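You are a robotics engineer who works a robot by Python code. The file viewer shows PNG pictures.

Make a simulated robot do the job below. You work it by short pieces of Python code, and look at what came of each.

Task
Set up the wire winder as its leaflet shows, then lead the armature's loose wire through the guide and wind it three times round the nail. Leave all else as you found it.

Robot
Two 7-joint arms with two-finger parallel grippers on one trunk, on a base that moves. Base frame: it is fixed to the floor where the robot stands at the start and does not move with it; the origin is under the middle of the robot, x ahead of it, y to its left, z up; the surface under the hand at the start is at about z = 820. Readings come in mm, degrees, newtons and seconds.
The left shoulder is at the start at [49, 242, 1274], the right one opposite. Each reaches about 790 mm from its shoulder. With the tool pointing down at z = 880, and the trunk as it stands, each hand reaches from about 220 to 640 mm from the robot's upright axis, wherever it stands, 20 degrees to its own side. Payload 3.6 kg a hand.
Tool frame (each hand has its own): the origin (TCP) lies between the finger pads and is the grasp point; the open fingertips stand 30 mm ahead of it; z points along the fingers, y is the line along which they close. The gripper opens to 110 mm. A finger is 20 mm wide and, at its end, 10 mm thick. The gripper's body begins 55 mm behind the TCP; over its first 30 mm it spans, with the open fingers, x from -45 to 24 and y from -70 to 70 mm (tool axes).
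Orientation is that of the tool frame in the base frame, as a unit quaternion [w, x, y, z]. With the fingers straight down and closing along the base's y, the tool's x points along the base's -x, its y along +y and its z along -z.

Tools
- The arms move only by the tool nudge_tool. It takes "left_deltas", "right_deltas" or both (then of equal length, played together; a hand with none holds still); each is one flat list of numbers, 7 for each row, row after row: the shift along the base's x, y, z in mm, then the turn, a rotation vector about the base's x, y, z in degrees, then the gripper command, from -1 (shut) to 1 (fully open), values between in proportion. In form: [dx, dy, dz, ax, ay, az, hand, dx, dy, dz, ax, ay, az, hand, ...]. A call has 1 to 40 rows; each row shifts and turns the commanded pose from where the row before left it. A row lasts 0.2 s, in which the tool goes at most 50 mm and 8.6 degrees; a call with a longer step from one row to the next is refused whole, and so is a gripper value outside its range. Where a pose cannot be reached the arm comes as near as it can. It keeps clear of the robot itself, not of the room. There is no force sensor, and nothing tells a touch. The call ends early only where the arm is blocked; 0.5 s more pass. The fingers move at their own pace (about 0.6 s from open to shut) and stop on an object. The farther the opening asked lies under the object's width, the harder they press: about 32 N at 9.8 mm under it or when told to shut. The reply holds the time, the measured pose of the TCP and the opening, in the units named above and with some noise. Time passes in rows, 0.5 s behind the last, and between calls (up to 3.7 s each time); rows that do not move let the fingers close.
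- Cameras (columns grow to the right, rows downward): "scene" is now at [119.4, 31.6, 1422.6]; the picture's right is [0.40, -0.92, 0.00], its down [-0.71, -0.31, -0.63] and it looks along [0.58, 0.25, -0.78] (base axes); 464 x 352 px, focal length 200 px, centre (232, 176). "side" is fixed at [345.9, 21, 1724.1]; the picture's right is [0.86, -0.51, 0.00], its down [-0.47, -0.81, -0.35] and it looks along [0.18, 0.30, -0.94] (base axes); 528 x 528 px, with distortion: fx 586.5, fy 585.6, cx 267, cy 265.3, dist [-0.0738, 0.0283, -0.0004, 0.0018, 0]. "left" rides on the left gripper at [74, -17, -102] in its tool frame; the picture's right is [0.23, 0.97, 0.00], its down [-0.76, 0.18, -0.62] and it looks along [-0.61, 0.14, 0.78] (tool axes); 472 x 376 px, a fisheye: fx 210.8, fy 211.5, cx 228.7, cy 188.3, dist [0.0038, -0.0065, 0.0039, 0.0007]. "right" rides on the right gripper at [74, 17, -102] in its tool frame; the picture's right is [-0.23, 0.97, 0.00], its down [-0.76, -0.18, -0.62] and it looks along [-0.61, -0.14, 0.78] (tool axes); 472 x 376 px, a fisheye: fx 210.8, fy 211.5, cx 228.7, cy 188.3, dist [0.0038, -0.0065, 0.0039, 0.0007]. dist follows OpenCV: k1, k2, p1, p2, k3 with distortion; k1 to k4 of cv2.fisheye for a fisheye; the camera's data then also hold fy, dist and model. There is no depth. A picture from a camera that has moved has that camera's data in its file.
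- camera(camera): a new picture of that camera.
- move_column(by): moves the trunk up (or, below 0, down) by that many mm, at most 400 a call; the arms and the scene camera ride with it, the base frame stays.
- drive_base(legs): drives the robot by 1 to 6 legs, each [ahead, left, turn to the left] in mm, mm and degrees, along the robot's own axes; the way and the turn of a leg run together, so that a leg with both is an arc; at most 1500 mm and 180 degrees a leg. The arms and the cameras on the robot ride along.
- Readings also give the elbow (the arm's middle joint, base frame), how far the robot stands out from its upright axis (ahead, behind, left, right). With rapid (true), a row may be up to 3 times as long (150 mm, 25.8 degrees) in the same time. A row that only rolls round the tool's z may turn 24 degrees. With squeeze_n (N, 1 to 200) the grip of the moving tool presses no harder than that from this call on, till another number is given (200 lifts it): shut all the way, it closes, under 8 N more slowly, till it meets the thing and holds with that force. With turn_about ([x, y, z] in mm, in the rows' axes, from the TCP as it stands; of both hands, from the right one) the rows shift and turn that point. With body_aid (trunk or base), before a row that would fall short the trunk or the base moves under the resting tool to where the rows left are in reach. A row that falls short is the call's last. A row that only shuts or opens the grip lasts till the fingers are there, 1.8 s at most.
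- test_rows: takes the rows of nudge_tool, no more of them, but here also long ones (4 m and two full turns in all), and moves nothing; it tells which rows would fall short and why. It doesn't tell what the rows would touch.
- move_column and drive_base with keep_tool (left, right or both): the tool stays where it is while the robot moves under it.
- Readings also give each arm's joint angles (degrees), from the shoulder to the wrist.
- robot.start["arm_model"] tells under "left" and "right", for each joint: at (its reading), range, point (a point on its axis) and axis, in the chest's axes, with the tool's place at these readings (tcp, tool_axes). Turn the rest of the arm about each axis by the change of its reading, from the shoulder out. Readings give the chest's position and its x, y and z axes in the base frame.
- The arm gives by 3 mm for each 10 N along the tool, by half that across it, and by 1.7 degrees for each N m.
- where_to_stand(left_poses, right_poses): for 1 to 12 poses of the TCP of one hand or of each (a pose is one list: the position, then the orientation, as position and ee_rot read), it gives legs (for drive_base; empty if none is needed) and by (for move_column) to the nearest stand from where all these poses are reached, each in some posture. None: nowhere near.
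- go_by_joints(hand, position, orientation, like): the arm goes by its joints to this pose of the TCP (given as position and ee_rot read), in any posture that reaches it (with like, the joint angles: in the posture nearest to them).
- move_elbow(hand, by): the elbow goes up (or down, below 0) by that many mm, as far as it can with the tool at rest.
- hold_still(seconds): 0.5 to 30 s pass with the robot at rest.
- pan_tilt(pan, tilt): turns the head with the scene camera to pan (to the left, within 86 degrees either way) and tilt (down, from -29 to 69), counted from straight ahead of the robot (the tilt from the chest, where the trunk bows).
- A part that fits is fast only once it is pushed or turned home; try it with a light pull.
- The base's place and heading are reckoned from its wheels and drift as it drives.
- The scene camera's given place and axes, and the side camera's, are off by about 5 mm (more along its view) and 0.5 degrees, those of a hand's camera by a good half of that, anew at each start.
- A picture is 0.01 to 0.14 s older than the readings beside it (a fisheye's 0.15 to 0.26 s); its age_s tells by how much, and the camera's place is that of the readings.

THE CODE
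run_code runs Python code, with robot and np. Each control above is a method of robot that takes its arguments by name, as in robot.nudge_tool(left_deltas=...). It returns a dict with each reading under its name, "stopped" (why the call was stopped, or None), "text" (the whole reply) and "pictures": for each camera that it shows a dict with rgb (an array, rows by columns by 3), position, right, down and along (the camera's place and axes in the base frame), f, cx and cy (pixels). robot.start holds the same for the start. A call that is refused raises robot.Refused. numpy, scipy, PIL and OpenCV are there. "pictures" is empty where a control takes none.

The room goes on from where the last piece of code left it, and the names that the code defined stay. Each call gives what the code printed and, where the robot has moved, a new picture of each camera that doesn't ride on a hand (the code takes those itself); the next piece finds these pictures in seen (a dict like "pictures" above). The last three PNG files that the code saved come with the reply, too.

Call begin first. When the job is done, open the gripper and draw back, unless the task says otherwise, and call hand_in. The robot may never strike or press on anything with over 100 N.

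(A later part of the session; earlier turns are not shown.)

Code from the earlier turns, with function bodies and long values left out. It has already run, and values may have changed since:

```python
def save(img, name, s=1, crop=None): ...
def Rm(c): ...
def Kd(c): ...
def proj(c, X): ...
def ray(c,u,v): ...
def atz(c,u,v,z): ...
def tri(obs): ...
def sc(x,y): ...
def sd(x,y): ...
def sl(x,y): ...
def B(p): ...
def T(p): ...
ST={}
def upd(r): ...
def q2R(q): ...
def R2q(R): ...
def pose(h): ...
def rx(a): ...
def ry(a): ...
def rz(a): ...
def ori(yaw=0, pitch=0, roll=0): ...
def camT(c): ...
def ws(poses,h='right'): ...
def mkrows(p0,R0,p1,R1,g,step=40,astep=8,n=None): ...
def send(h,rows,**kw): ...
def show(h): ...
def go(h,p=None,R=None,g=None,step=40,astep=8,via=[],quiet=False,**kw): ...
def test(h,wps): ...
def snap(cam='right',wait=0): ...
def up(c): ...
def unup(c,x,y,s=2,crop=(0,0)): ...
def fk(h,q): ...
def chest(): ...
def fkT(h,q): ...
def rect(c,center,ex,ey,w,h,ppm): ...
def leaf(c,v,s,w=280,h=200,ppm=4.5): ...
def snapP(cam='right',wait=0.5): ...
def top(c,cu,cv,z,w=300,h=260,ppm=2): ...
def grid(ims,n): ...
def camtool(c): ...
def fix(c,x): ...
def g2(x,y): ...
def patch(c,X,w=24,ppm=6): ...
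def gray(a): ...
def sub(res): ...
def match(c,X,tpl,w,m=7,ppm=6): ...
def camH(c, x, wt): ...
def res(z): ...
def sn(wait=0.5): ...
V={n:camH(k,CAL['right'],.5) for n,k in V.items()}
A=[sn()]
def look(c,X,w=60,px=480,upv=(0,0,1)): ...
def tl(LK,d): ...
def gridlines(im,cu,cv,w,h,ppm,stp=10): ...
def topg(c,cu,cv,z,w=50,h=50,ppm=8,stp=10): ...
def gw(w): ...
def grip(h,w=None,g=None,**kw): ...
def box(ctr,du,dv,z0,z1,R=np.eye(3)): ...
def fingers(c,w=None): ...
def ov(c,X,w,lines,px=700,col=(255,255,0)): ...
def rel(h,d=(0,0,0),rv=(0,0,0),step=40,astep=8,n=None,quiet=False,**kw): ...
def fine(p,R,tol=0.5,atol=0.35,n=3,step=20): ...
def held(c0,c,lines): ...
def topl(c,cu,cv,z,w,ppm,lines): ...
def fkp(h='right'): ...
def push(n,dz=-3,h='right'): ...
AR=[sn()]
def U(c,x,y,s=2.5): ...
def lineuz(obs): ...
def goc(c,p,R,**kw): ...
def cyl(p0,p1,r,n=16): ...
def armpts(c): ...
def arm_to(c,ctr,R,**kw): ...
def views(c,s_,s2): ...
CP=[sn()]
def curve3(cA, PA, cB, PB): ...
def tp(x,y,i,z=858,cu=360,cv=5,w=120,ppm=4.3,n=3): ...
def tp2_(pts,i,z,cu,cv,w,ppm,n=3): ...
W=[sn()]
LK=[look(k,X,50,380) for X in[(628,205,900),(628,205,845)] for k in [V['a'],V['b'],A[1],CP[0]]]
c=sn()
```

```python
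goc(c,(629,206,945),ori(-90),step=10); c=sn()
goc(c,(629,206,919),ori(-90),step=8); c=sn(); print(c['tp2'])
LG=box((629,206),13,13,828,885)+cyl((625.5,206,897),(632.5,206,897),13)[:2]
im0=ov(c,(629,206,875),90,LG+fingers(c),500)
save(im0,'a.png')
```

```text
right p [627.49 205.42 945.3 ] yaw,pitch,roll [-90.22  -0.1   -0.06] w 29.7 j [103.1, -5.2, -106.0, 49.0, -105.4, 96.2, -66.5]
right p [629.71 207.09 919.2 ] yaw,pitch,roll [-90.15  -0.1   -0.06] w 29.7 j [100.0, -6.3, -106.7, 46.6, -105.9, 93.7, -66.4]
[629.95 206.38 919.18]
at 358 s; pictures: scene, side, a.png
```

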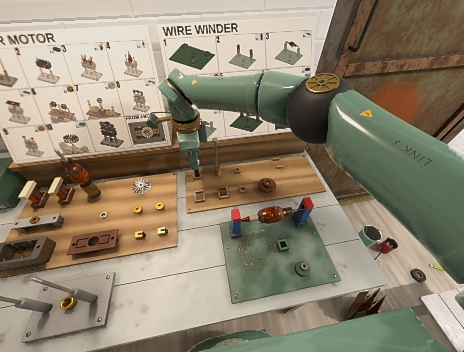

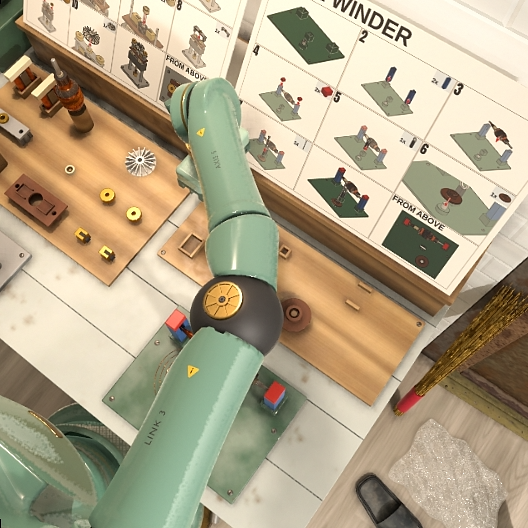

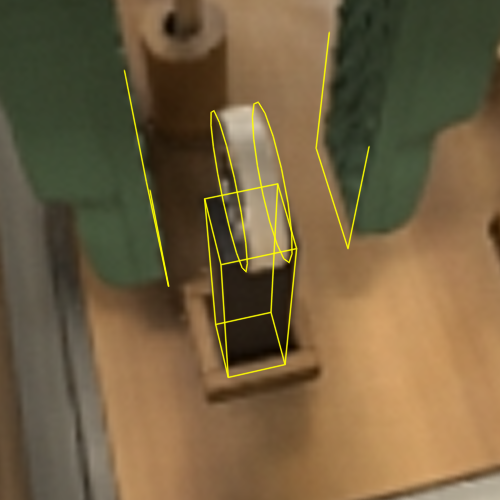

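```python
rel('right',(-0.6,0,0),n=1,quiet=True)
grip('right',g=-1)
cg=sn(); print(cg['tp2'])
u0,v0=cg['tp2'][0],206.0
LG=box((u0,v0),13,13,828,885)+cyl((u0-3.5,v0,897),(u0+3.5,v0,897),13)[:2]
rel('right',(0,0,20),step=5,quiet=True); rel('right',(-60,0,50),step=15)
c=sn(); im0=ov(c,c['tp2']-[0,0,50],90,held(cg,c,LG),500)
go('right',(450,60,1030),ori(-90),via=[((500,180,1030),ori(-90))],step=25)
r=upd(robot.move_column(by=130,keep_tool='right')); print(chest()[0]); show('right')
go('right',(366,16,985),ori(-90),via=[((366,16,1030),ori(-90))],step=20)
c=sn(); L=held(cg,c,LG); print(c['tp2'],L[0][:4].mean(0))
save(np.hstack([im0,ov(c,c['tp2']-[0,0,50],90,L,500),topl(c,366,16,849.5,40,12.5,[L[0]])]),'a.png')
```

```text
width 5.6
[628.34 206.96 919.13]
right p [568.69 206.81 987.2 ] yaw,pitch,roll [-90.06  -0.06   0.1 ] w 5.9 j [109.2, 3.1, -102.3, 72.9, -107.2, 98.2, -52.2]
right p [ 448.82   59.22 1029.1 ] yaw,pitch,roll [-90.06  -0.06   0.1 ] w 5.9 j [118.0, 36.3, -100.1, 120.4, -107.6, 100.5, -38.9]
[  70.75  182.13 1295.4 ]
right p [ 448.35   58.88 1030.6 ] yaw,pitch,roll [-90.06  -0.06   0.1 ] w 5.9 j [98.7, 32.7, -109.5, 111.8, -117.8, 86.5, -36.2]
right p [367.35  16.45 985.1 ] yaw,pitch,roll [-90.06  -0.06   0.1 ] w 5.9 j [93.7, 42.7, -115.8, 129.3, -131.4, 83.4, -24.3]
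[367.33  16.01 985.33] [366.81  15.29 894.19]
at 370 s; pictures: scene, side, a.png
```

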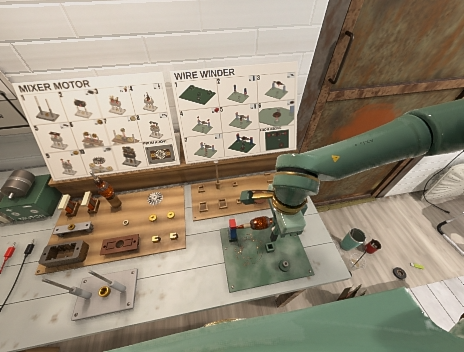

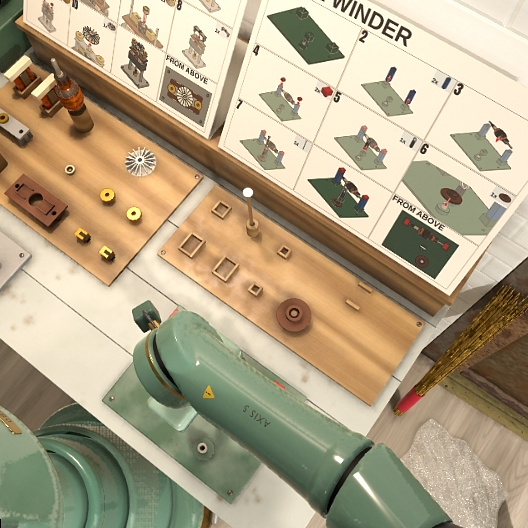

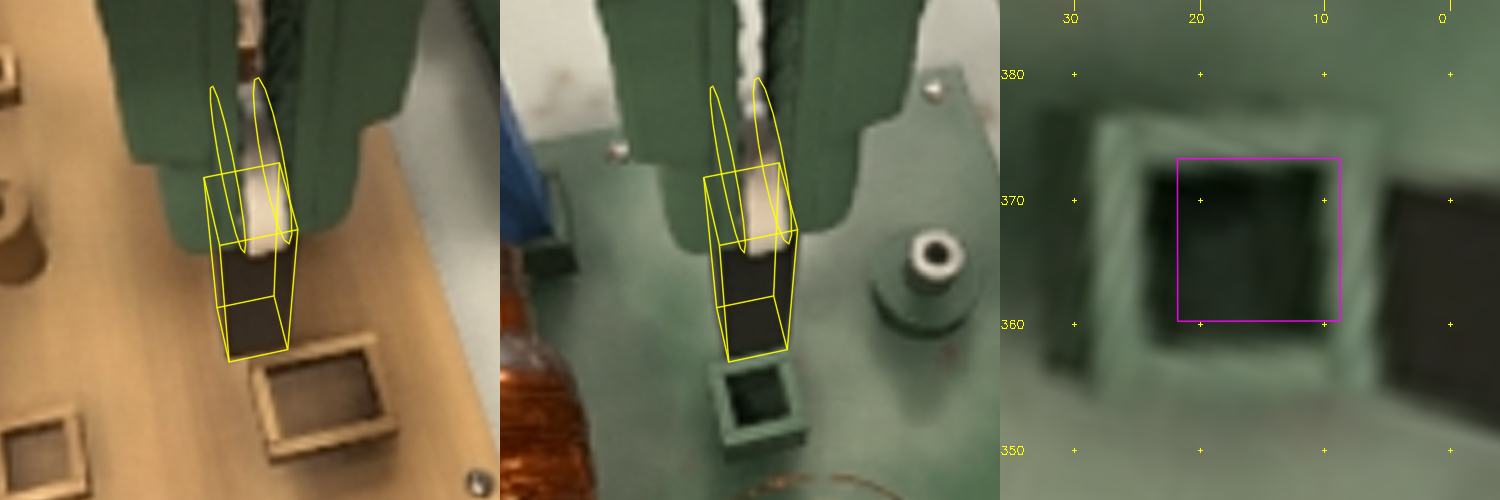

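```python
rel('right',(-1.2,1.3,-41),step=12)
c=sn(); L=held(cg,c,LG); print(c['tp2'],L[0][:4].mean(0))
save(np.hstack([topl(c,366,16,849.5,40,12.5,[]),topl(c,366,16,849.5,40,12.5,[L[0]])]),'a.png')
```

```text
right p [365.61  17.73 944.3 ] yaw,pitch,roll [-90.06  -0.06   0.1 ] w 5.9 j [88.0, 40.9, -117.8, 125.5, -136.2, 79.9, -22.3]
[365.41  17.29 944.13] [364.85  16.58 853.  ]
at 372 s; pictures: scene, side, a.png
```

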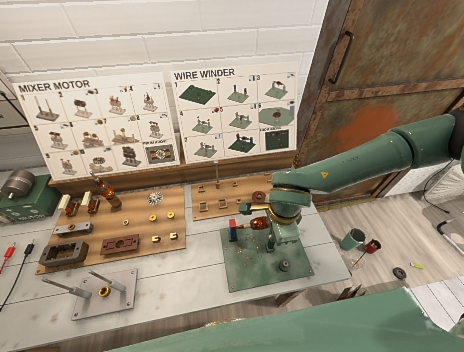

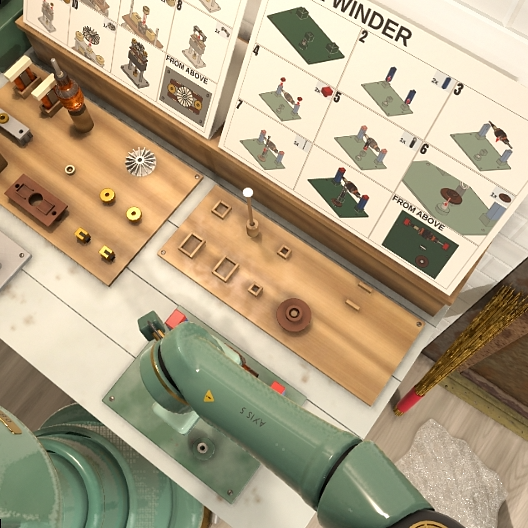

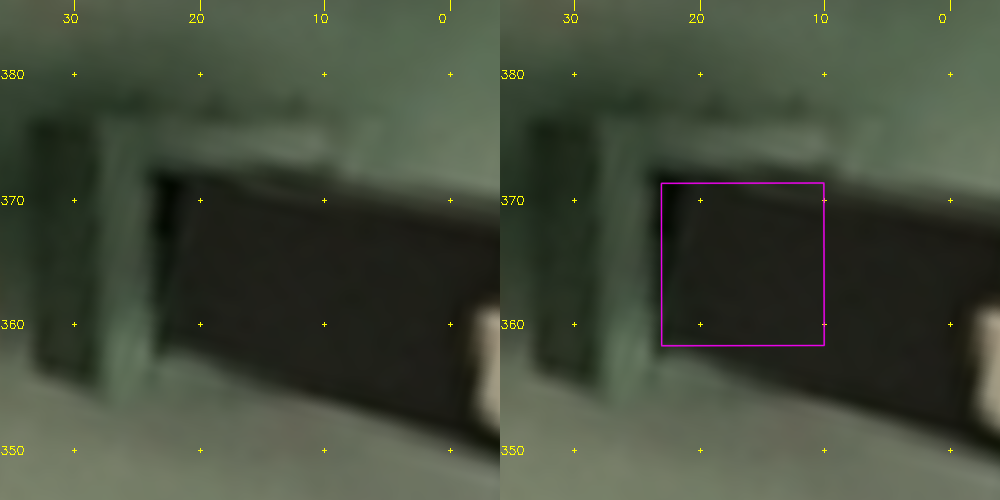

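```python
rel('right',(0.3,0.2,-2),n=1)
push(3,-3)
c=sn(); im0=ov(c,c['tp2']-[0,0,50],90,held(cg,c,LG),500)
p=pose('right')[0]
if p[2]<935:
    push(7,-3)
c=sn(); L=held(cg,c,LG)
save(np.hstack([im0,ov(c,c['tp2']-[0,0,50],90,L,500)]),'a.png')
```

```text
right p [365.09  17.52 943.5 ] yaw,pitch,roll [-90.06  -0.06   0.1 ] w 5.9 j [87.9, 40.8, -117.9, 125.2, -136.3, 79.8, -22.2]
cmd 940.5 [366.    19.41 940.1 ] fk [366.24  17.42 940.55] w 5.9
cmd 937.5 [366.86  18.61 937.6 ] fk [365.52  17.33 937.32] w 5.9
cmd 934.5 [363.68  17.78 933.9 ] fk [365.37  16.34 934.45] w 5.9
cmd 930.8 [366.23  17.14 930.  ] fk [365.59  16.53 931.45] w 5.9
cmd 927.8 [364.9   19.12 928.7 ] fk [365.82  16.64 929.09] w 5.9
cmd 924.8 [365.3   17.75 924.9 ] fk [365.5   16.52 925.61] w 5.9
cmd 921.8 [366.28  18.53 922.  ] fk [365.54  16.36 923.23] w 5.9
cmd 918.8 [366.4   17.29 918.8 ] fk [365.76  16.76 920.21] w 5.9
cmd 915.8 [367.24  18.24 916.3 ] fk [365.4   16.48 917.44] w 5.9
cmd 912.8 [367.19  18.37 916.2 ] fk [364.76  17.82 917.66] w 5.9
at 380 s; pictures: scene, side, a.png
```

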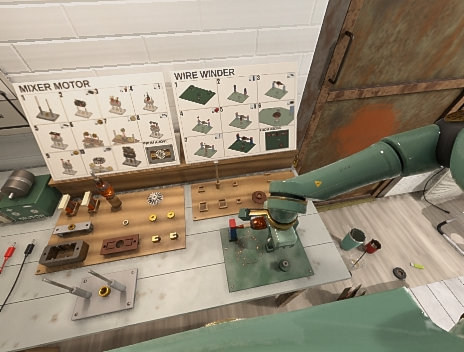

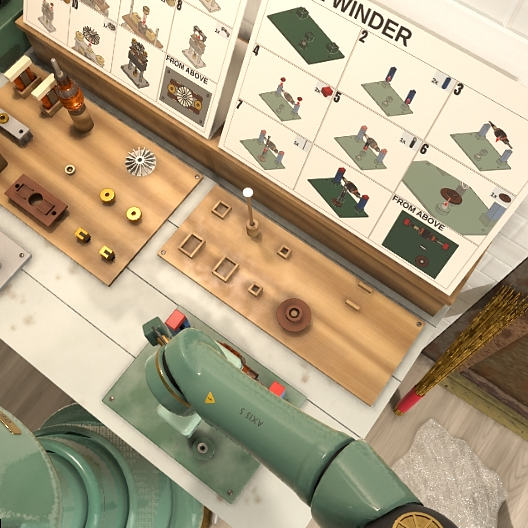

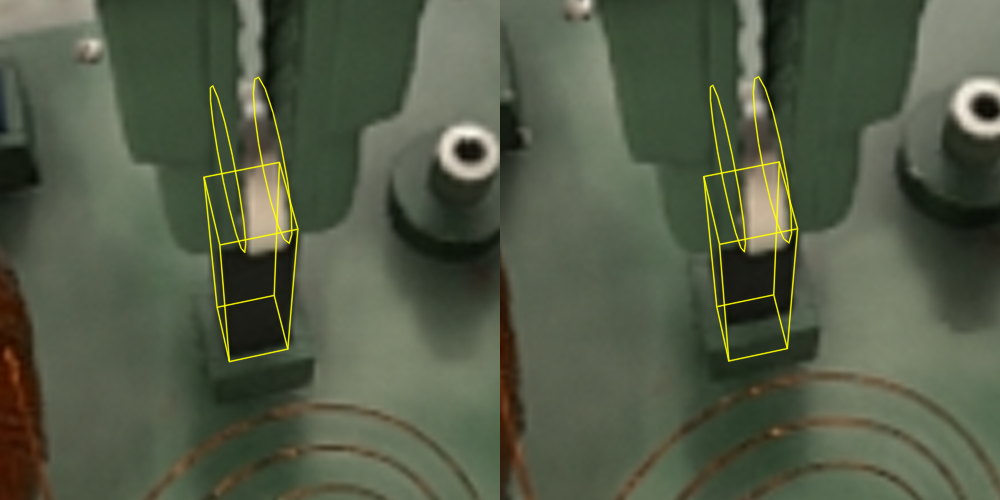

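```python
push(2,-2); push(4,2.6)
push(3,-3); rel('right',(0,0,5),n=2)
grip('right',26)
rel('right',(0,0,60),step=15)
c=sn(); save(ov(c,(366,16,880),100,[],600),'a.png')
LK=[look(k,(548,-2,850),80,400) for k in [V['b'],V['c'],CP[0],AR[1],W[1],CP[1]]]
save(grid([l[0] for l in LK],3),'b.png')
```

```text
cmd 914.2 [367.23  18.46 916.2 ] fk [364.94  17.91 917.56] w 5.9
cmd 912.2 [367.21  18.68 916.1 ] fk [365.07  17.96 917.48] w 5.9
cmd 918.7 [367.25  18.77 916.1 ] fk [364.99  18.16 917.39] w 5.9
cmd 921.3 [367.33  18.2  916.2 ] fk [364.78  17.37 917.39] w 5.9
cmd 923.9 [367.37  18.29 916.2 ] fk [366.29  18.57 917.85] w 5.9
cmd 926.5 [365.95  18.02 918.  ] fk [365.86  17.99 919.13] w 5.9
cmd 915.0 [366.14  17.94 917.4 ] fk [365.95  17.97 917.35] w 5.9
cmd 912.0 [366.09  18.07 917.3 ] fk [365.15  17.41 917.36] w 5.9
cmd 909.0 [366.39  18.27 917.3 ] fk [366.35  17.49 916.2 ] w 5.9
right p [366.31  18.09 917.4 ] yaw,pitch,roll [-90.06   0.16  -0.03] w 5.9 j [84.4, 39.6, -118.7, 122.0, -138.6, 77.7, -21.9]
width 25.7
right p [366.22  17.36 974.9 ] yaw,pitch,roll [-90.06   0.19   0.13] w 25.7 j [91.8, 42.1, -115.8, 128.4, -133.1, 83.3, -24.0]
at 389 s; pictures: scene, side, a.png, b.png
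```

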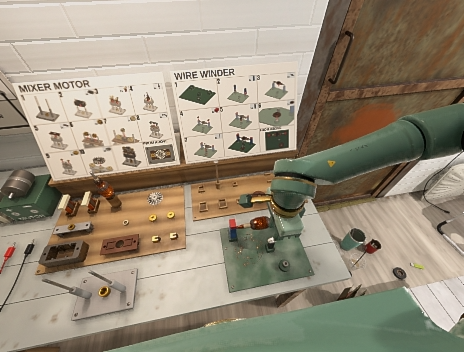

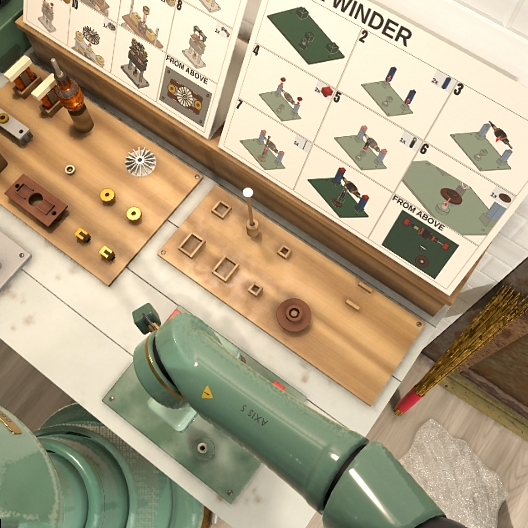

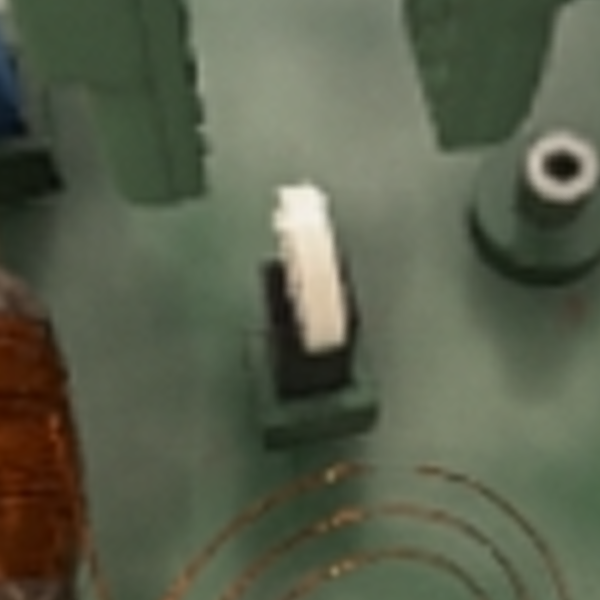

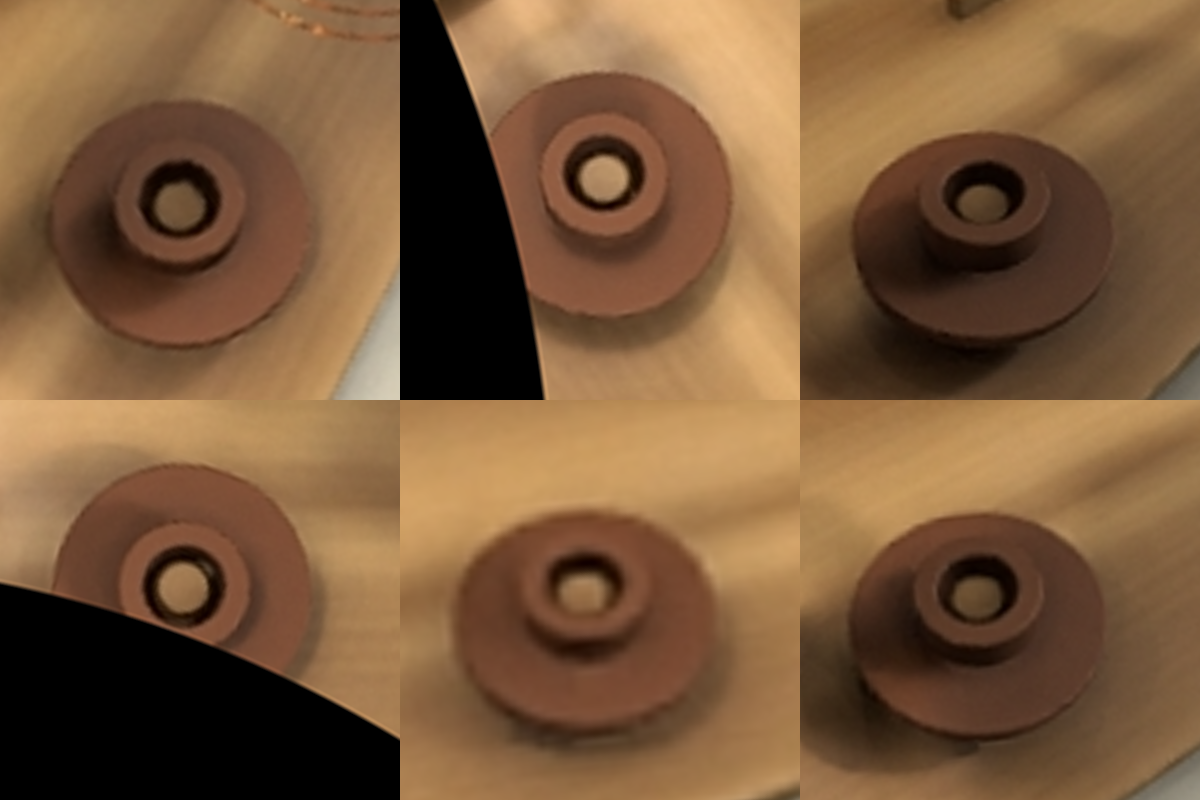

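```python
dd=tl(LK,{'hub':[(0,180,200),(1,203,174),(2,184,195),(3,184,184),(4,186,182),(5,179,187)],'flange':[(0,181,223),(2,183,235),(4,185,219),(5,177,223)],'dowel':[(0,179,206),(1,205,177),(3,184,185),(5,177,195)]})
grip('right',110)
go('right',(520,0,1010),ori(-20),via=[((400,16,1010),ori(-90))],quiet=True)
go('right',(548,-2,935),ori(0))
c=sn()
save(np.hstack([topg(c,548,-2,dd['hub'][2],70,70,8),topg(c,548,-2,dd['flange'][2],70,70,8),look(W[0],(548,-2,845),80,560)[0]]),'a.png')
```

```text
hub [550.65   0.79 852.94] [array([-0.2,  0. ]), array([-0.7, -0.2]), array([0.9, 1.5]), array([-0.6, -0. ]), array([ 0.6, -0.3]), array([-0.3, -0.5])]
flange [550.85   0.85 839.19] [array([-0.2,  0.2]), array([0.6, 0.8]), array([ 0.5, -0.5]), array([-1.1, -0.1])]
dowel [551.08   1.24 850.36] [array([0.1, 0.4]), array([-0.2, -0.5]), array([0.3, 0.2]), array([-0.1, -0.1])]
width 109.9
right p [547.54  -2.35 937.6 ] yaw,pitch,roll [-0.17  0.54  0.36] w 109.9 j [93.0, 28.3, -121.0, 82.7, -105.6, 68.3, -144.9]
at 395 s; pictures: scene, side, a.png
```

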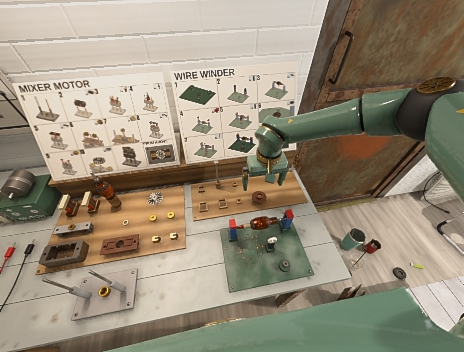

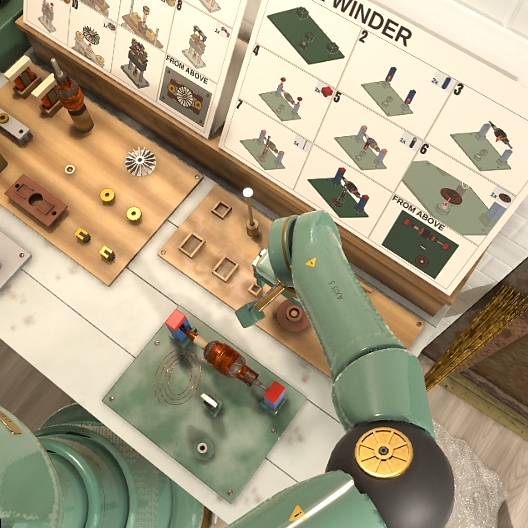

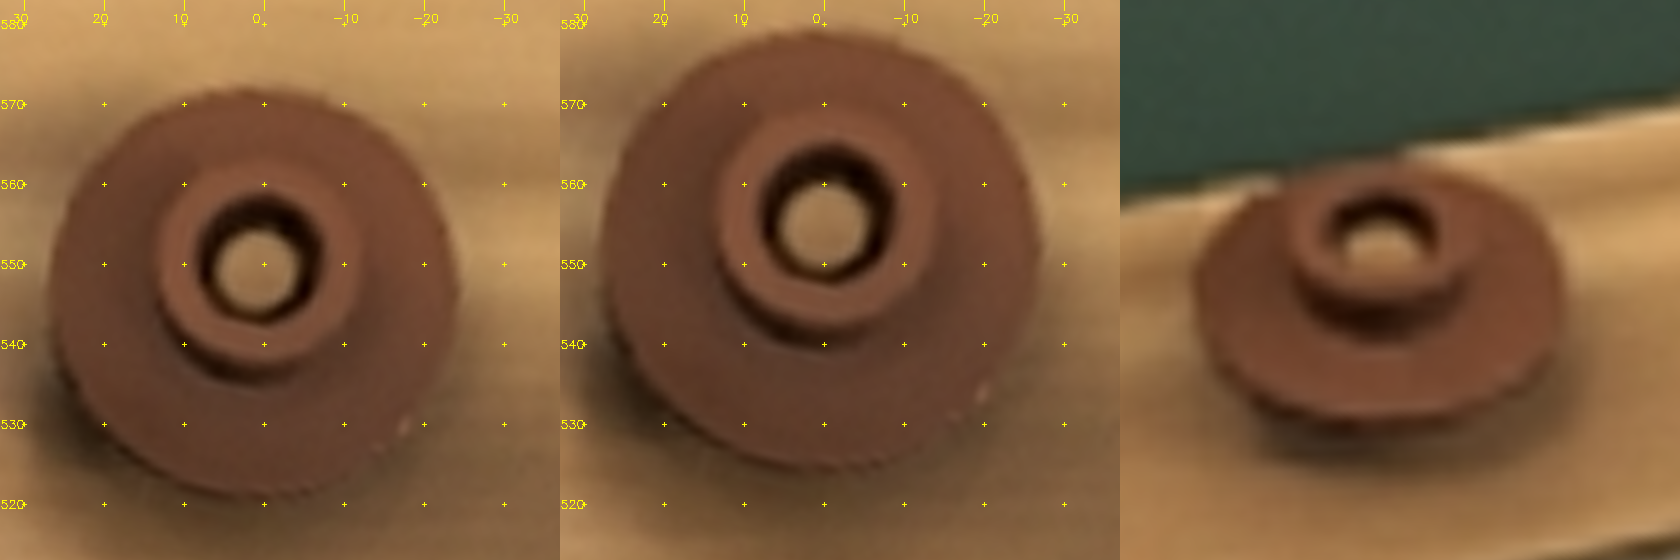

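```python
grip('right',40)
goc(c,(550.6,0.6,890),ori(0),step=15); c=sn()
goc(c,(550.6,0.6,874.5),ori(0),step=8); c=sn(); print(c['tp2'])
im0=topg(c,550,0,853,50,50,10)
grip('right',g=-1)
cg=sn(); print(cg['tp2'])
im1=topg(cg,550,0,853,50,50,10)
rel('right',(0,0,30),step=5,quiet=True); rel('right',(25,0,40),step=15)
c=sn(); 
save(np.hstack([im0,im1,look(c,(555,0,870),100,500)[0]]),'a.png')
```

```text
width 40.5
right p [550.    -0.13 890.9 ] yaw,pitch,roll [-0.06 -0.14 -0.09] w 40.5 j [86.7, 24.7, -121.1, 75.3, -105.5, 65.1, -146.0]
right p [550.35   0.7  873.7 ] yaw,pitch,roll [-0.06 -0.25 -0.07] w 40.5 j [84.4, 23.6, -121.0, 72.4, -105.4, 63.9, -146.7]
[550.4    1.35 874.72]
width 23.8
[549.3    1.8  873.91]
right p [576.06   2.21 944.1 ] yaw,pitch,roll [-0.06 -0.14 -0.09] w 23.8 j [92.4, 24.3, -119.8, 73.5, -101.8, 71.4, -152.3]
at 403 s; pictures: scene, side, a.png
```

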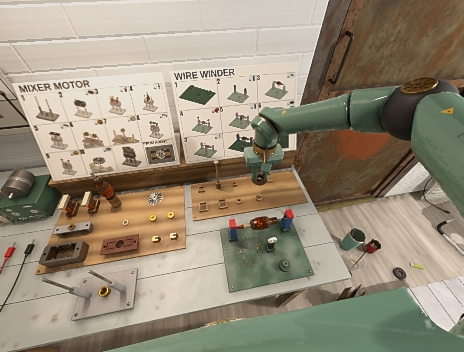

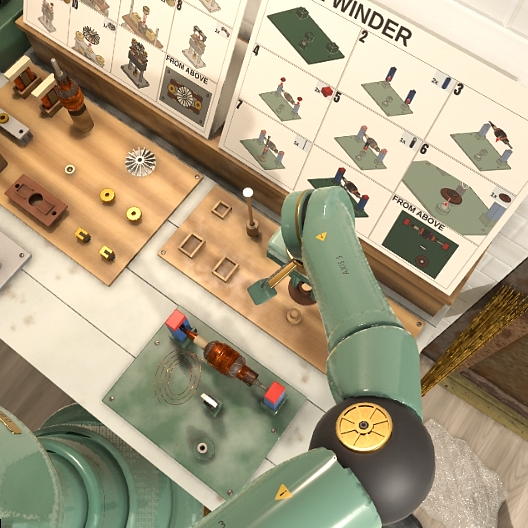

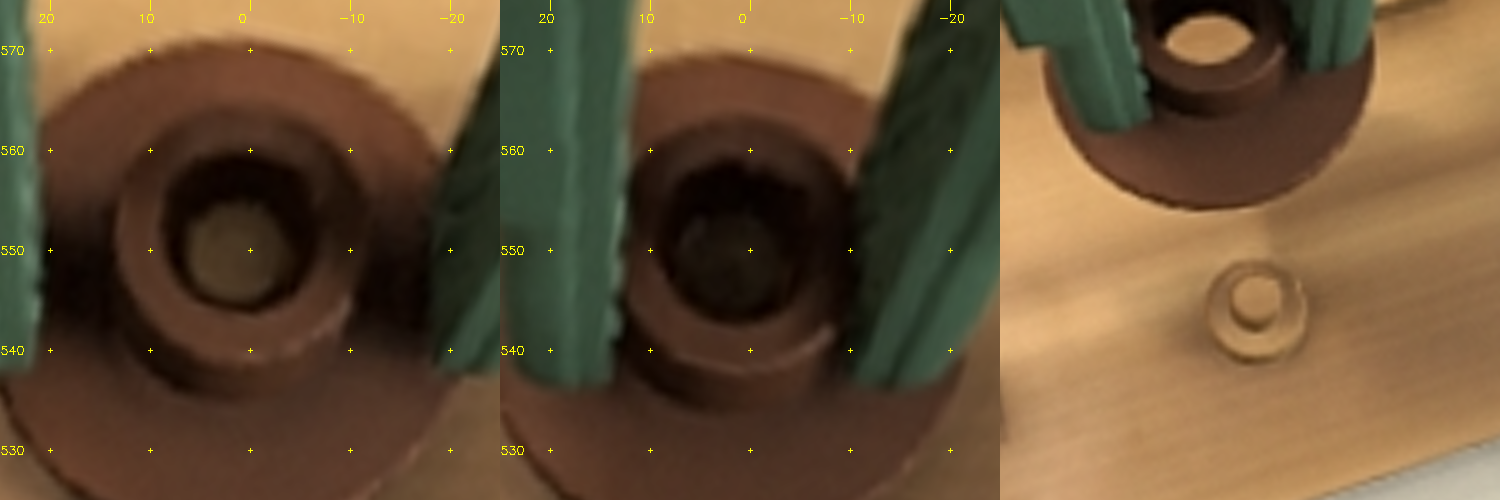

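```python
D0=np.array([550.7,1.5,853.])
LD=cyl(D0,D0-[0,0,14],7.8)
def hp(c0,c,X): return held(c0,c,[np.array([X],float)])[0][0]
go('right',(480,0,1000),ori(-30),quiet=True)
r=upd(robot.move_column(by=60,keep_tool='right'))
go('right',(310,-11,985),ori(-90),via=[((400,-5,1000),ori(-90))],step=25)
go('right',(310,-11,955),ori(-90),step=15)
c=sn(); print(c['tp2'],hp(cg,c,D0))
save(np.hstack([topl(c,310,-11,856,40,12.5,held(cg,c,LD)[:1]),ov(c,c['tp2']-[0,0,40],100,held(cg,c,LD),500)]),'a.png')
```

```text
right p [308.65 -11.51 986.6 ] yaw,pitch,roll [-90.15   0.03   0.16] w 23.8 j [82.2, 47.7, -121.2, 133.0, -146.4, 80.6, -19.1]
right p [310.97 -11.41 955.2 ] yaw,pitch,roll [-90.15   0.1    0.06] w 23.8 j [77.7, 46.0, -121.9, 128.0, -148.8, 77.3, -18.5]
[310.97 -11.5  955.42] [310.76 -13.   934.52]
at 411 s; pictures: scene, side, a.png
```

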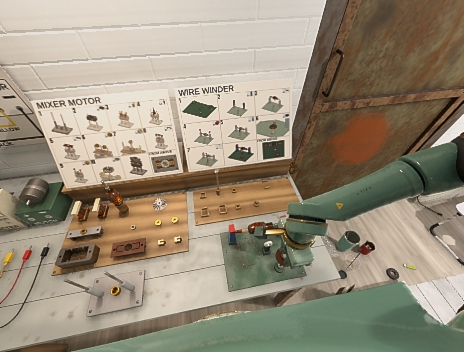

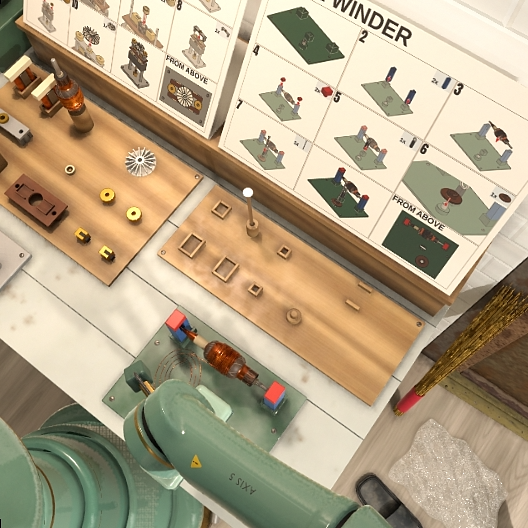

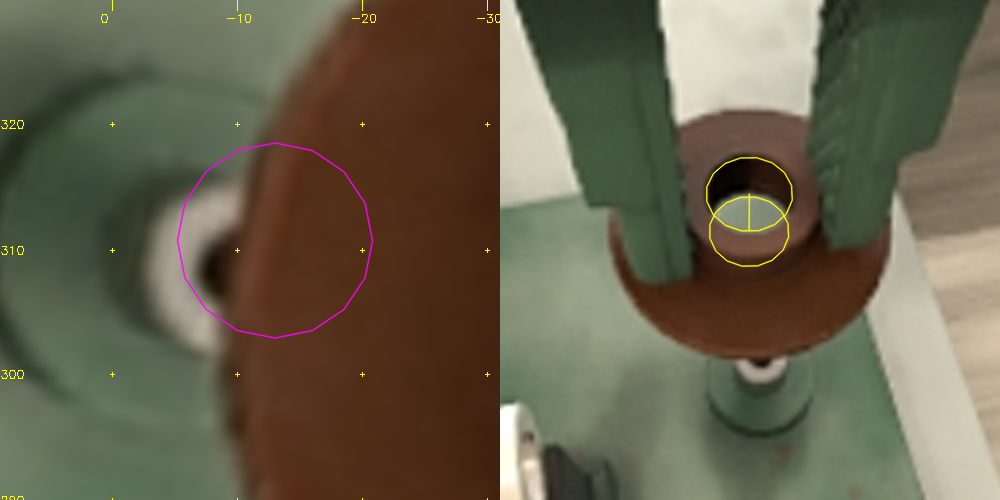

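```python
rel('right',(-2.0,3.0,-62),step=15)
c=sn(); print(c['tp2'],hp(cg,c,D0))
save(np.hstack([topl(c,310,-11,856,40,12.5,held(cg,c,LD)[:1]),ov(c,c['tp2']-[0,0,30],60,[],500)]),'a.png')
```

```text
right p [309.42  -8.14 892.5 ] yaw,pitch,roll [-90.15   0.1    0.06] w 23.8 j [69.0, 41.6, -122.9, 117.6, -152.9, 70.6, -15.9]
[308.75  -8.13 892.97] [308.54  -9.62 872.07]
at 412 s; pictures: scene, side, a.png
```

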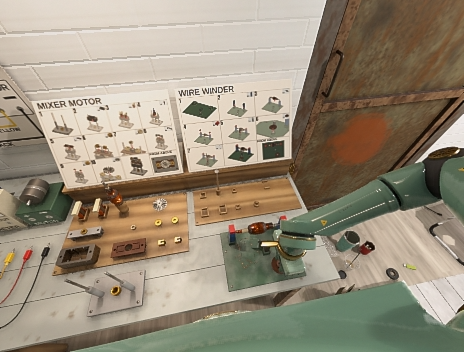

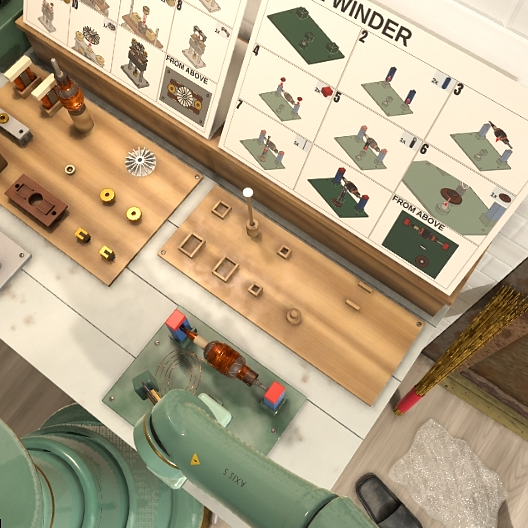

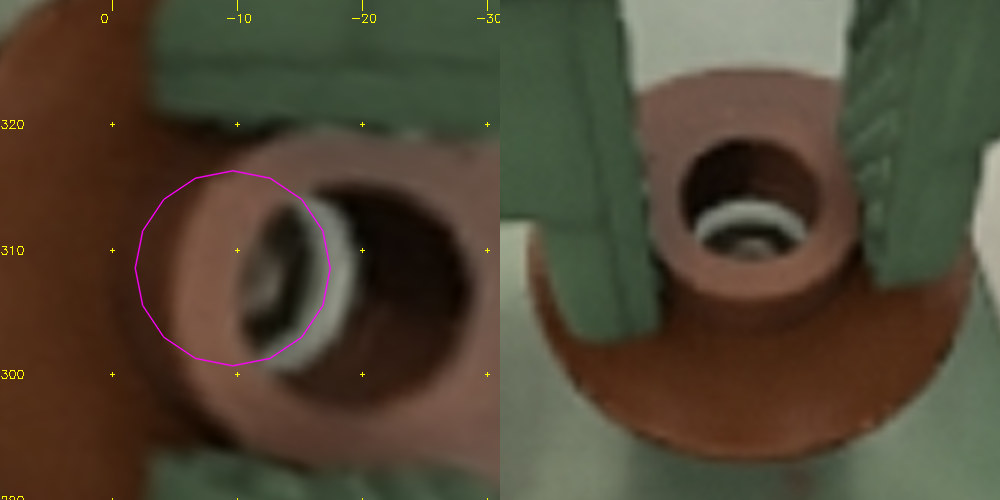

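```python
push(9,-2.5)
c=sn(); print(c['tp2'],hp(cg,c,D0))
save(np.hstack([topl(c,310,-11,856,40,12.5,held(cg,c,LD)[:1]),ov(c,c['tp2']-[0,0,30],60,[],500)]),'a.png')
```

```text
cmd 890.2 [309.32  -6.58 890.5 ] fk [309.74  -9.41 890.99] w 23.8
cmd 887.7 [309.5   -9.48 888.6 ] fk [309.43 -10.06 888.3 ] w 23.8
cmd 885.2 [308.25  -8.85 887.2 ] fk [308.68  -9.47 887.58] w 23.8
cmd 882.7 [308.2   -8.71 887.1 ] fk [308.86  -9.45 887.54] w 23.8
cmd 880.2 [309.34  -8.33 886.9 ] fk [308.68  -8.   887.38] w 23.8
cmd 877.7 [309.38  -8.24 887.  ] fk [308.64  -8.69 887.32] w 23.8
cmd 875.2 [309.42  -8.14 886.9 ] fk [307.9   -7.19 885.88] w 23.8
cmd 872.7 [309.36  -8.01 886.8 ] fk [307.43  -7.11 885.85] w 23.8
cmd 870.2 [309.4   -7.92 886.8 ] fk [308.7   -7.59 886.83] w 23.8
[309.95  -8.07 886.49] [309.62  -9.78 865.6 ]
at 419 s; pictures: scene, side, a.png
```

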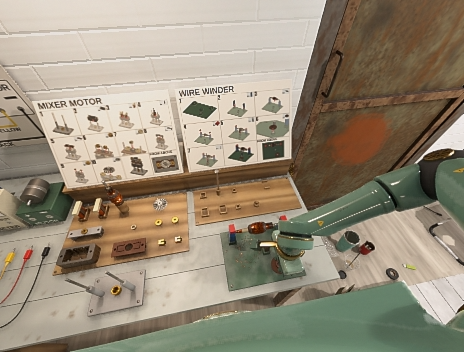

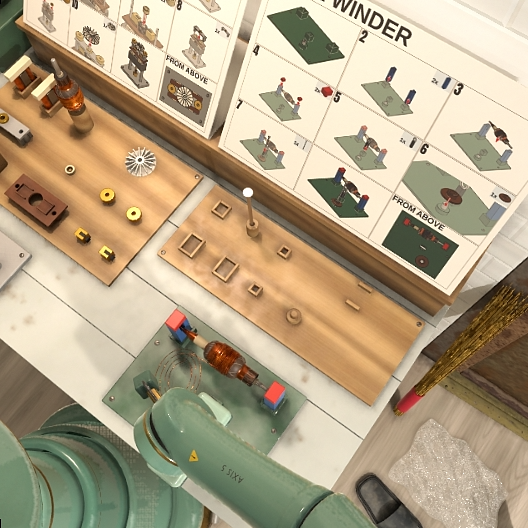

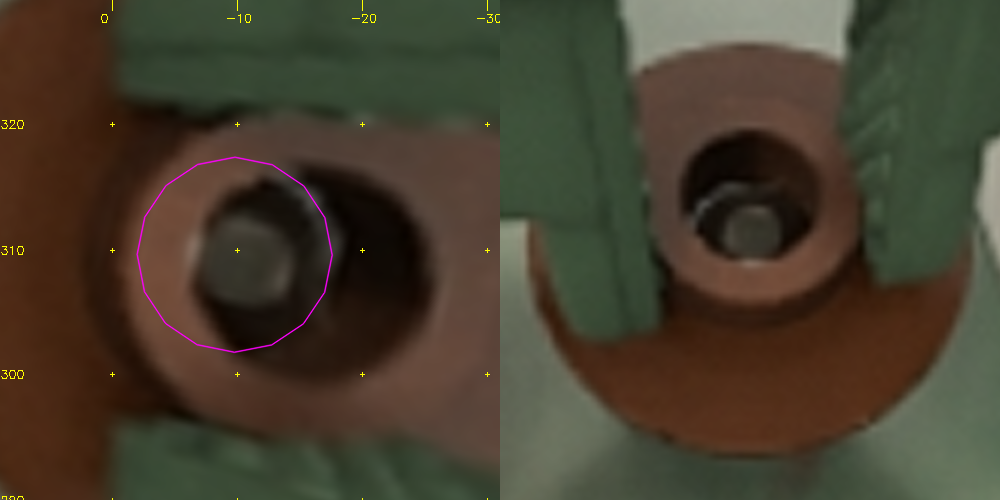

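```python
def push(n,dz=-3,h='right',lag=6):
    z0=pose(h)[0][2]
    for i in range(n):
        rel(h,(0,0,dz),n=2,quiet=True); p=pose(h)[0]
        print('cmd %.1f'%(z0+dz*(i+1)),p,'w',ST[h+'_grip_width'])
        l=p[2]-(z0+dz*(i+1))
        if ST.get('stopped') or (dz<0 and l>lag): print('lag',l); return l
    return l
rel('right',(0,0,21),n=5)
c=sn(); print(c['tp2'],hp(cg,c,D0))
im0=ov(c,c['tp2']-[0,0,30],60,held(cg,c,LD),500); im1=topl(c,310,-11,856,40,12.5,held(cg,c,LD)[:1])
rel('right',(0,-25,40),step=15)
c=sn(); s_=snap('scene')
save(grid([im0,im1,topl(c,310,-11,856,40,12.5,[]),ov(c,c['tp2']-[0,0,30],70,held(cg,c,LD+cyl(D0-[0,0,11],D0-[0,0,14],27,32)),500)],2),'a.png')
```

```text
right p [308.59  -8.56 892.3 ] yaw,pitch,roll [-90.06   0.1    0.06] w 23.8 j [68.7, 41.7, -122.6, 117.5, -153.0, 70.7, -16.2]
[308.4   -9.06 892.26] [308.18 -10.57 871.36]
right p [308.57 -32.76 931.8 ] yaw,pitch,roll [-90.06   0.1    0.06] w 23.8 j [74.6, 48.9, -123.4, 125.1, -150.8, 73.0, -19.9]
at 423 s; pictures: scene, side, a.png
```

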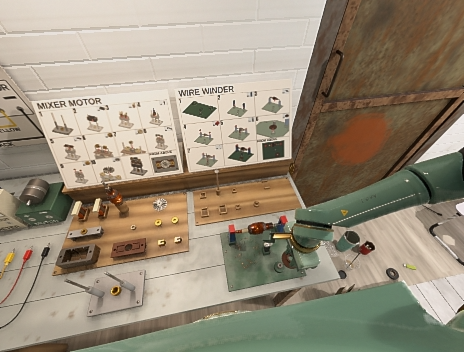

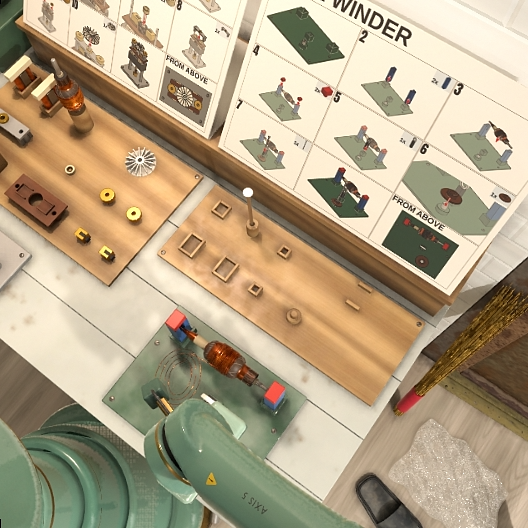

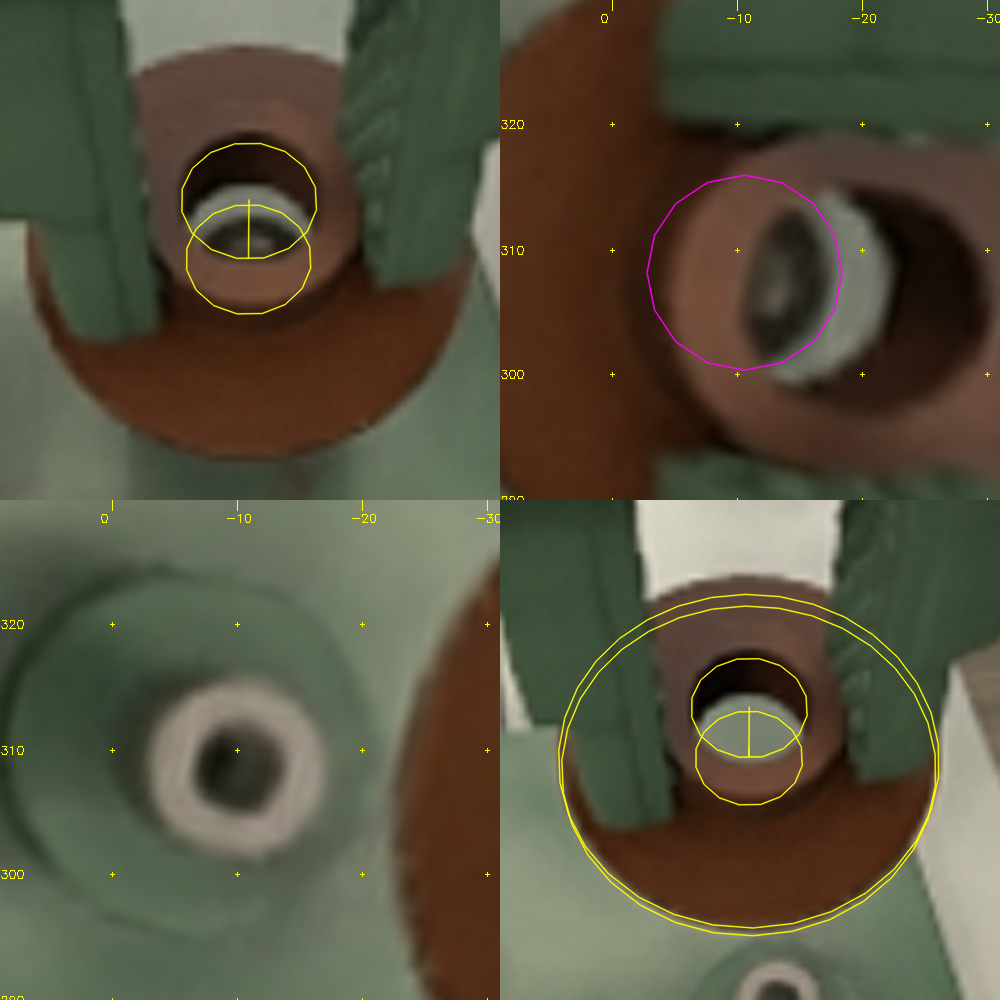

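```python
cg2=c
# disc pose in this view's frame: rotated -6 deg about u round the grip point
Pg=hp(cg,c,D0-[0,0,4.5]); Rd=rx(-6)
top_=Pg+[0,0,1.0]+Rd@[0,0,4.5]; bot_=Pg+[0,0,1.0]+Rd@[0,0,-8.3]
LD2=cyl(top_,bot_,7.8)
Rn=rx(6)@c['tR2']
loc=c['tR2'].T@(bot_-c['tp2'])
goc(c,np.array([308.7,-10.3,872])-Rn@loc,Rn,step=12)
c=sn(); print(hp(cg2,c,bot_),hp(cg2,c,top_))
goc(c,np.array([308.7,-10.3,857.5])-Rn@loc,Rn,step=6)
c=sn(); print(hp(cg2,c,bot_),hp(cg2,c,top_))
L=held(cg2,c,LD2)
save(np.hstack([topl(c,310,-11,856,30,17,[L[1]]),topl(c,310,-11,856,30,17,[]),ov(c,c['tp2']-[0,0,28],45,L,510)]),'a.png')
```

```text
right p [308.7 -12.4 904.1] yaw,pitch,roll [-90.12  -6.2    0.01] w 23.8 j [69.8, 47.3, -122.2, 120.2, -150.0, 63.1, -17.5]
[307.97 -12.41 871.72] [307.97 -12.46 884.52]
right p [309.53  -9.93 889.8 ] yaw,pitch,roll [-90.12  -6.2    0.01] w 23.8 j [67.8, 45.8, -121.8, 117.5, -150.4, 61.8, -17.2]
[309.95  -8.73 857.42] [309.94  -8.78 870.22]
at 426 s; pictures: scene, side, a.png
```

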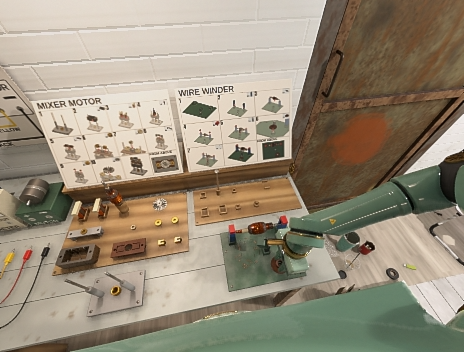

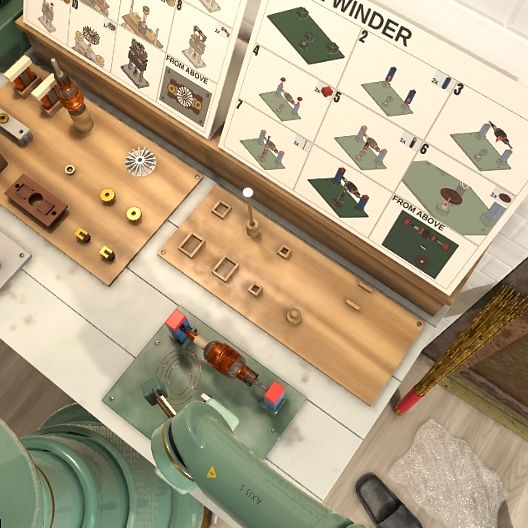

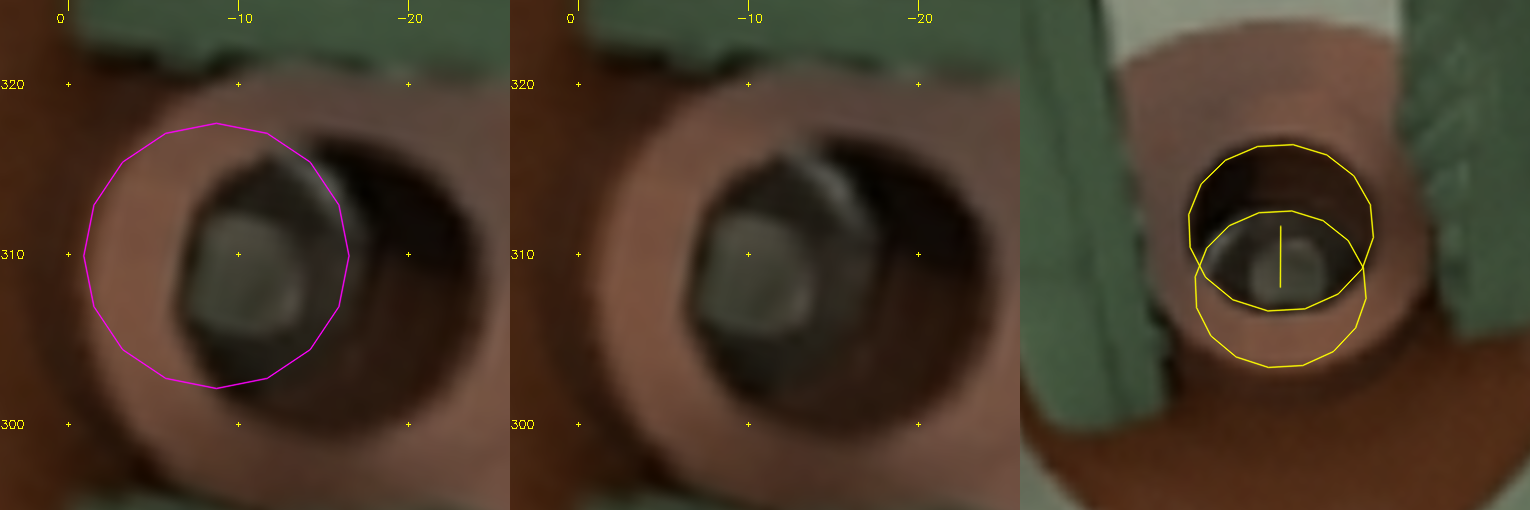

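```python
rel('right',(-1.2,-1.0,0),n=1)
c=sn(); im0=topl(c,310,-11,856,30,17,[])
push(9,-2,lag=3)
c=sn(); print(hp(cg2,c,bot_),hp(cg2,c,top_))
L=held(cg2,c,LD2)
save(np.hstack([im0,topl(c,310,-11,856,30,17,[]),ov(c,c['tp2']-[0,0,28],70,L,510)]),'a.png')
```

```text
right p [308.21 -11.   889.4 ] yaw,pitch,roll [-90.12  -6.2    0.01] w 23.8 j [67.7, 46.1, -121.9, 117.6, -150.7, 61.7, -17.1]
cmd 887.4 [308.74 -11.55 887.9 ] w 23.8
cmd 885.4 [308.44 -10.45 885.4 ] w 23.8
cmd 883.4 [308.44 -10.45 885.3 ] w 23.8
cmd 881.4 [308.48 -10.35 885.3 ] w 23.8
lag 3.8999999999999773
[308.26  -9.37 853.09] [308.24  -9.37 865.89]
at 430 s; pictures: scene, side, a.png
```

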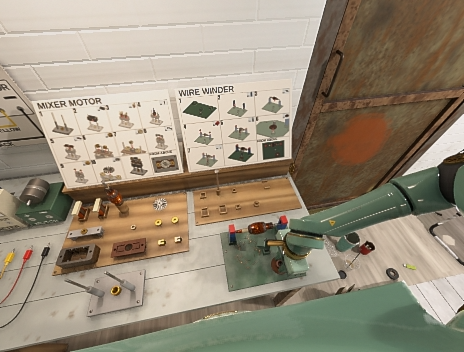

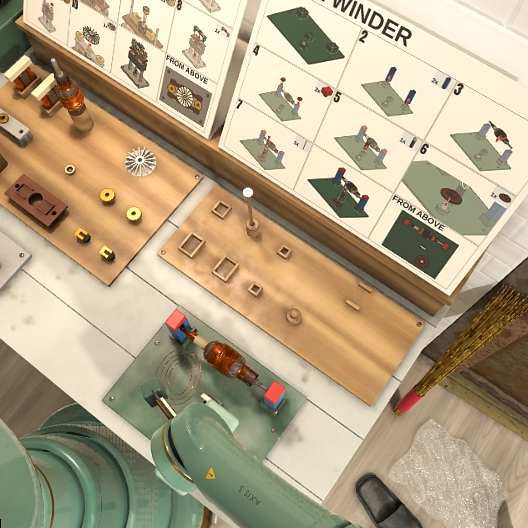

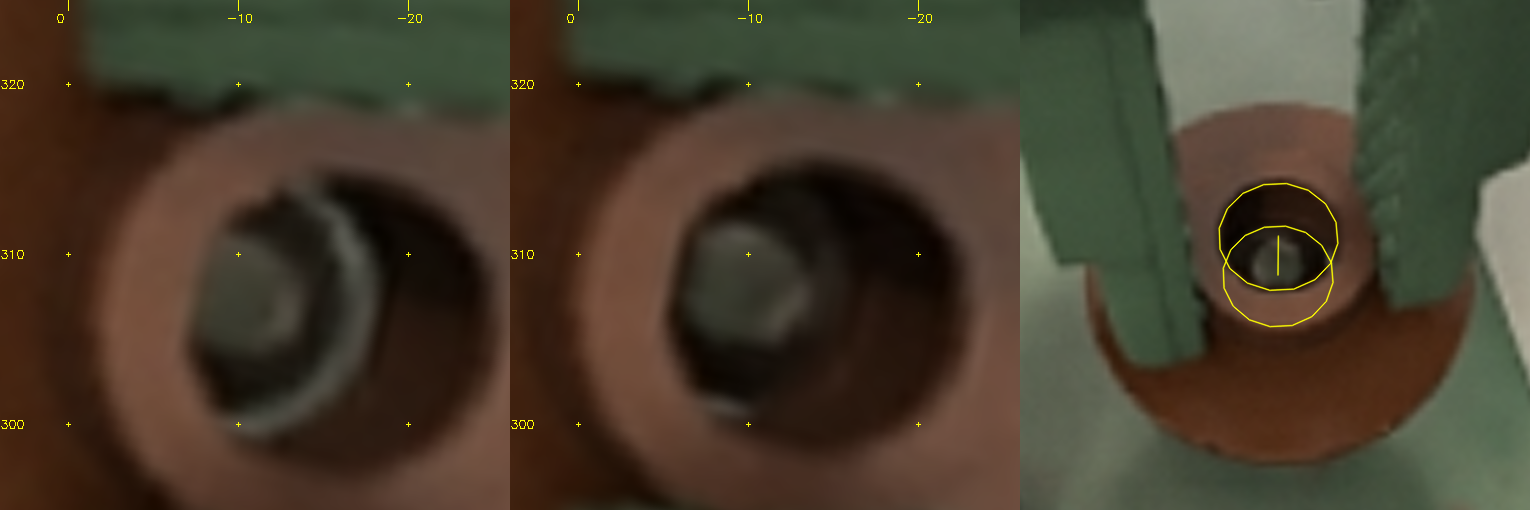

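```python
rel('right',(0,0,5),n=2,quiet=True)
rel('right',(0.2,-1.3,0),n=1)
c=sn(); im0=topl(c,310,-11,853,30,17,[])
push(9,-2,lag=3)
c=sn(); print(hp(cg2,c,bot_),hp(cg2,c,top_))
L=held(cg2,c,LD2)
save(np.hstack([im0,topl(c,310,-11,853,30,17,[]),ov(c,c['tp2']-[0,0,28],70,L,510)]),'a.png')
```

```text
right p [307.83 -11.38 886.6 ] yaw,pitch,roll [-90.03  -5.88  -0.05] w 23.8 j [67.4, 46.1, -121.9, 117.2, -150.8, 61.6, -17.3]
cmd 884.3 [309.51 -13.07 887.  ] w 23.8
cmd 882.3 [309.51 -13.07 887.  ] w 23.8
lag 4.7000000000000455
[309.62 -11.4  854.51] [309.62 -11.41 867.31]
at 433 s; pictures: scene, side, a.png
```

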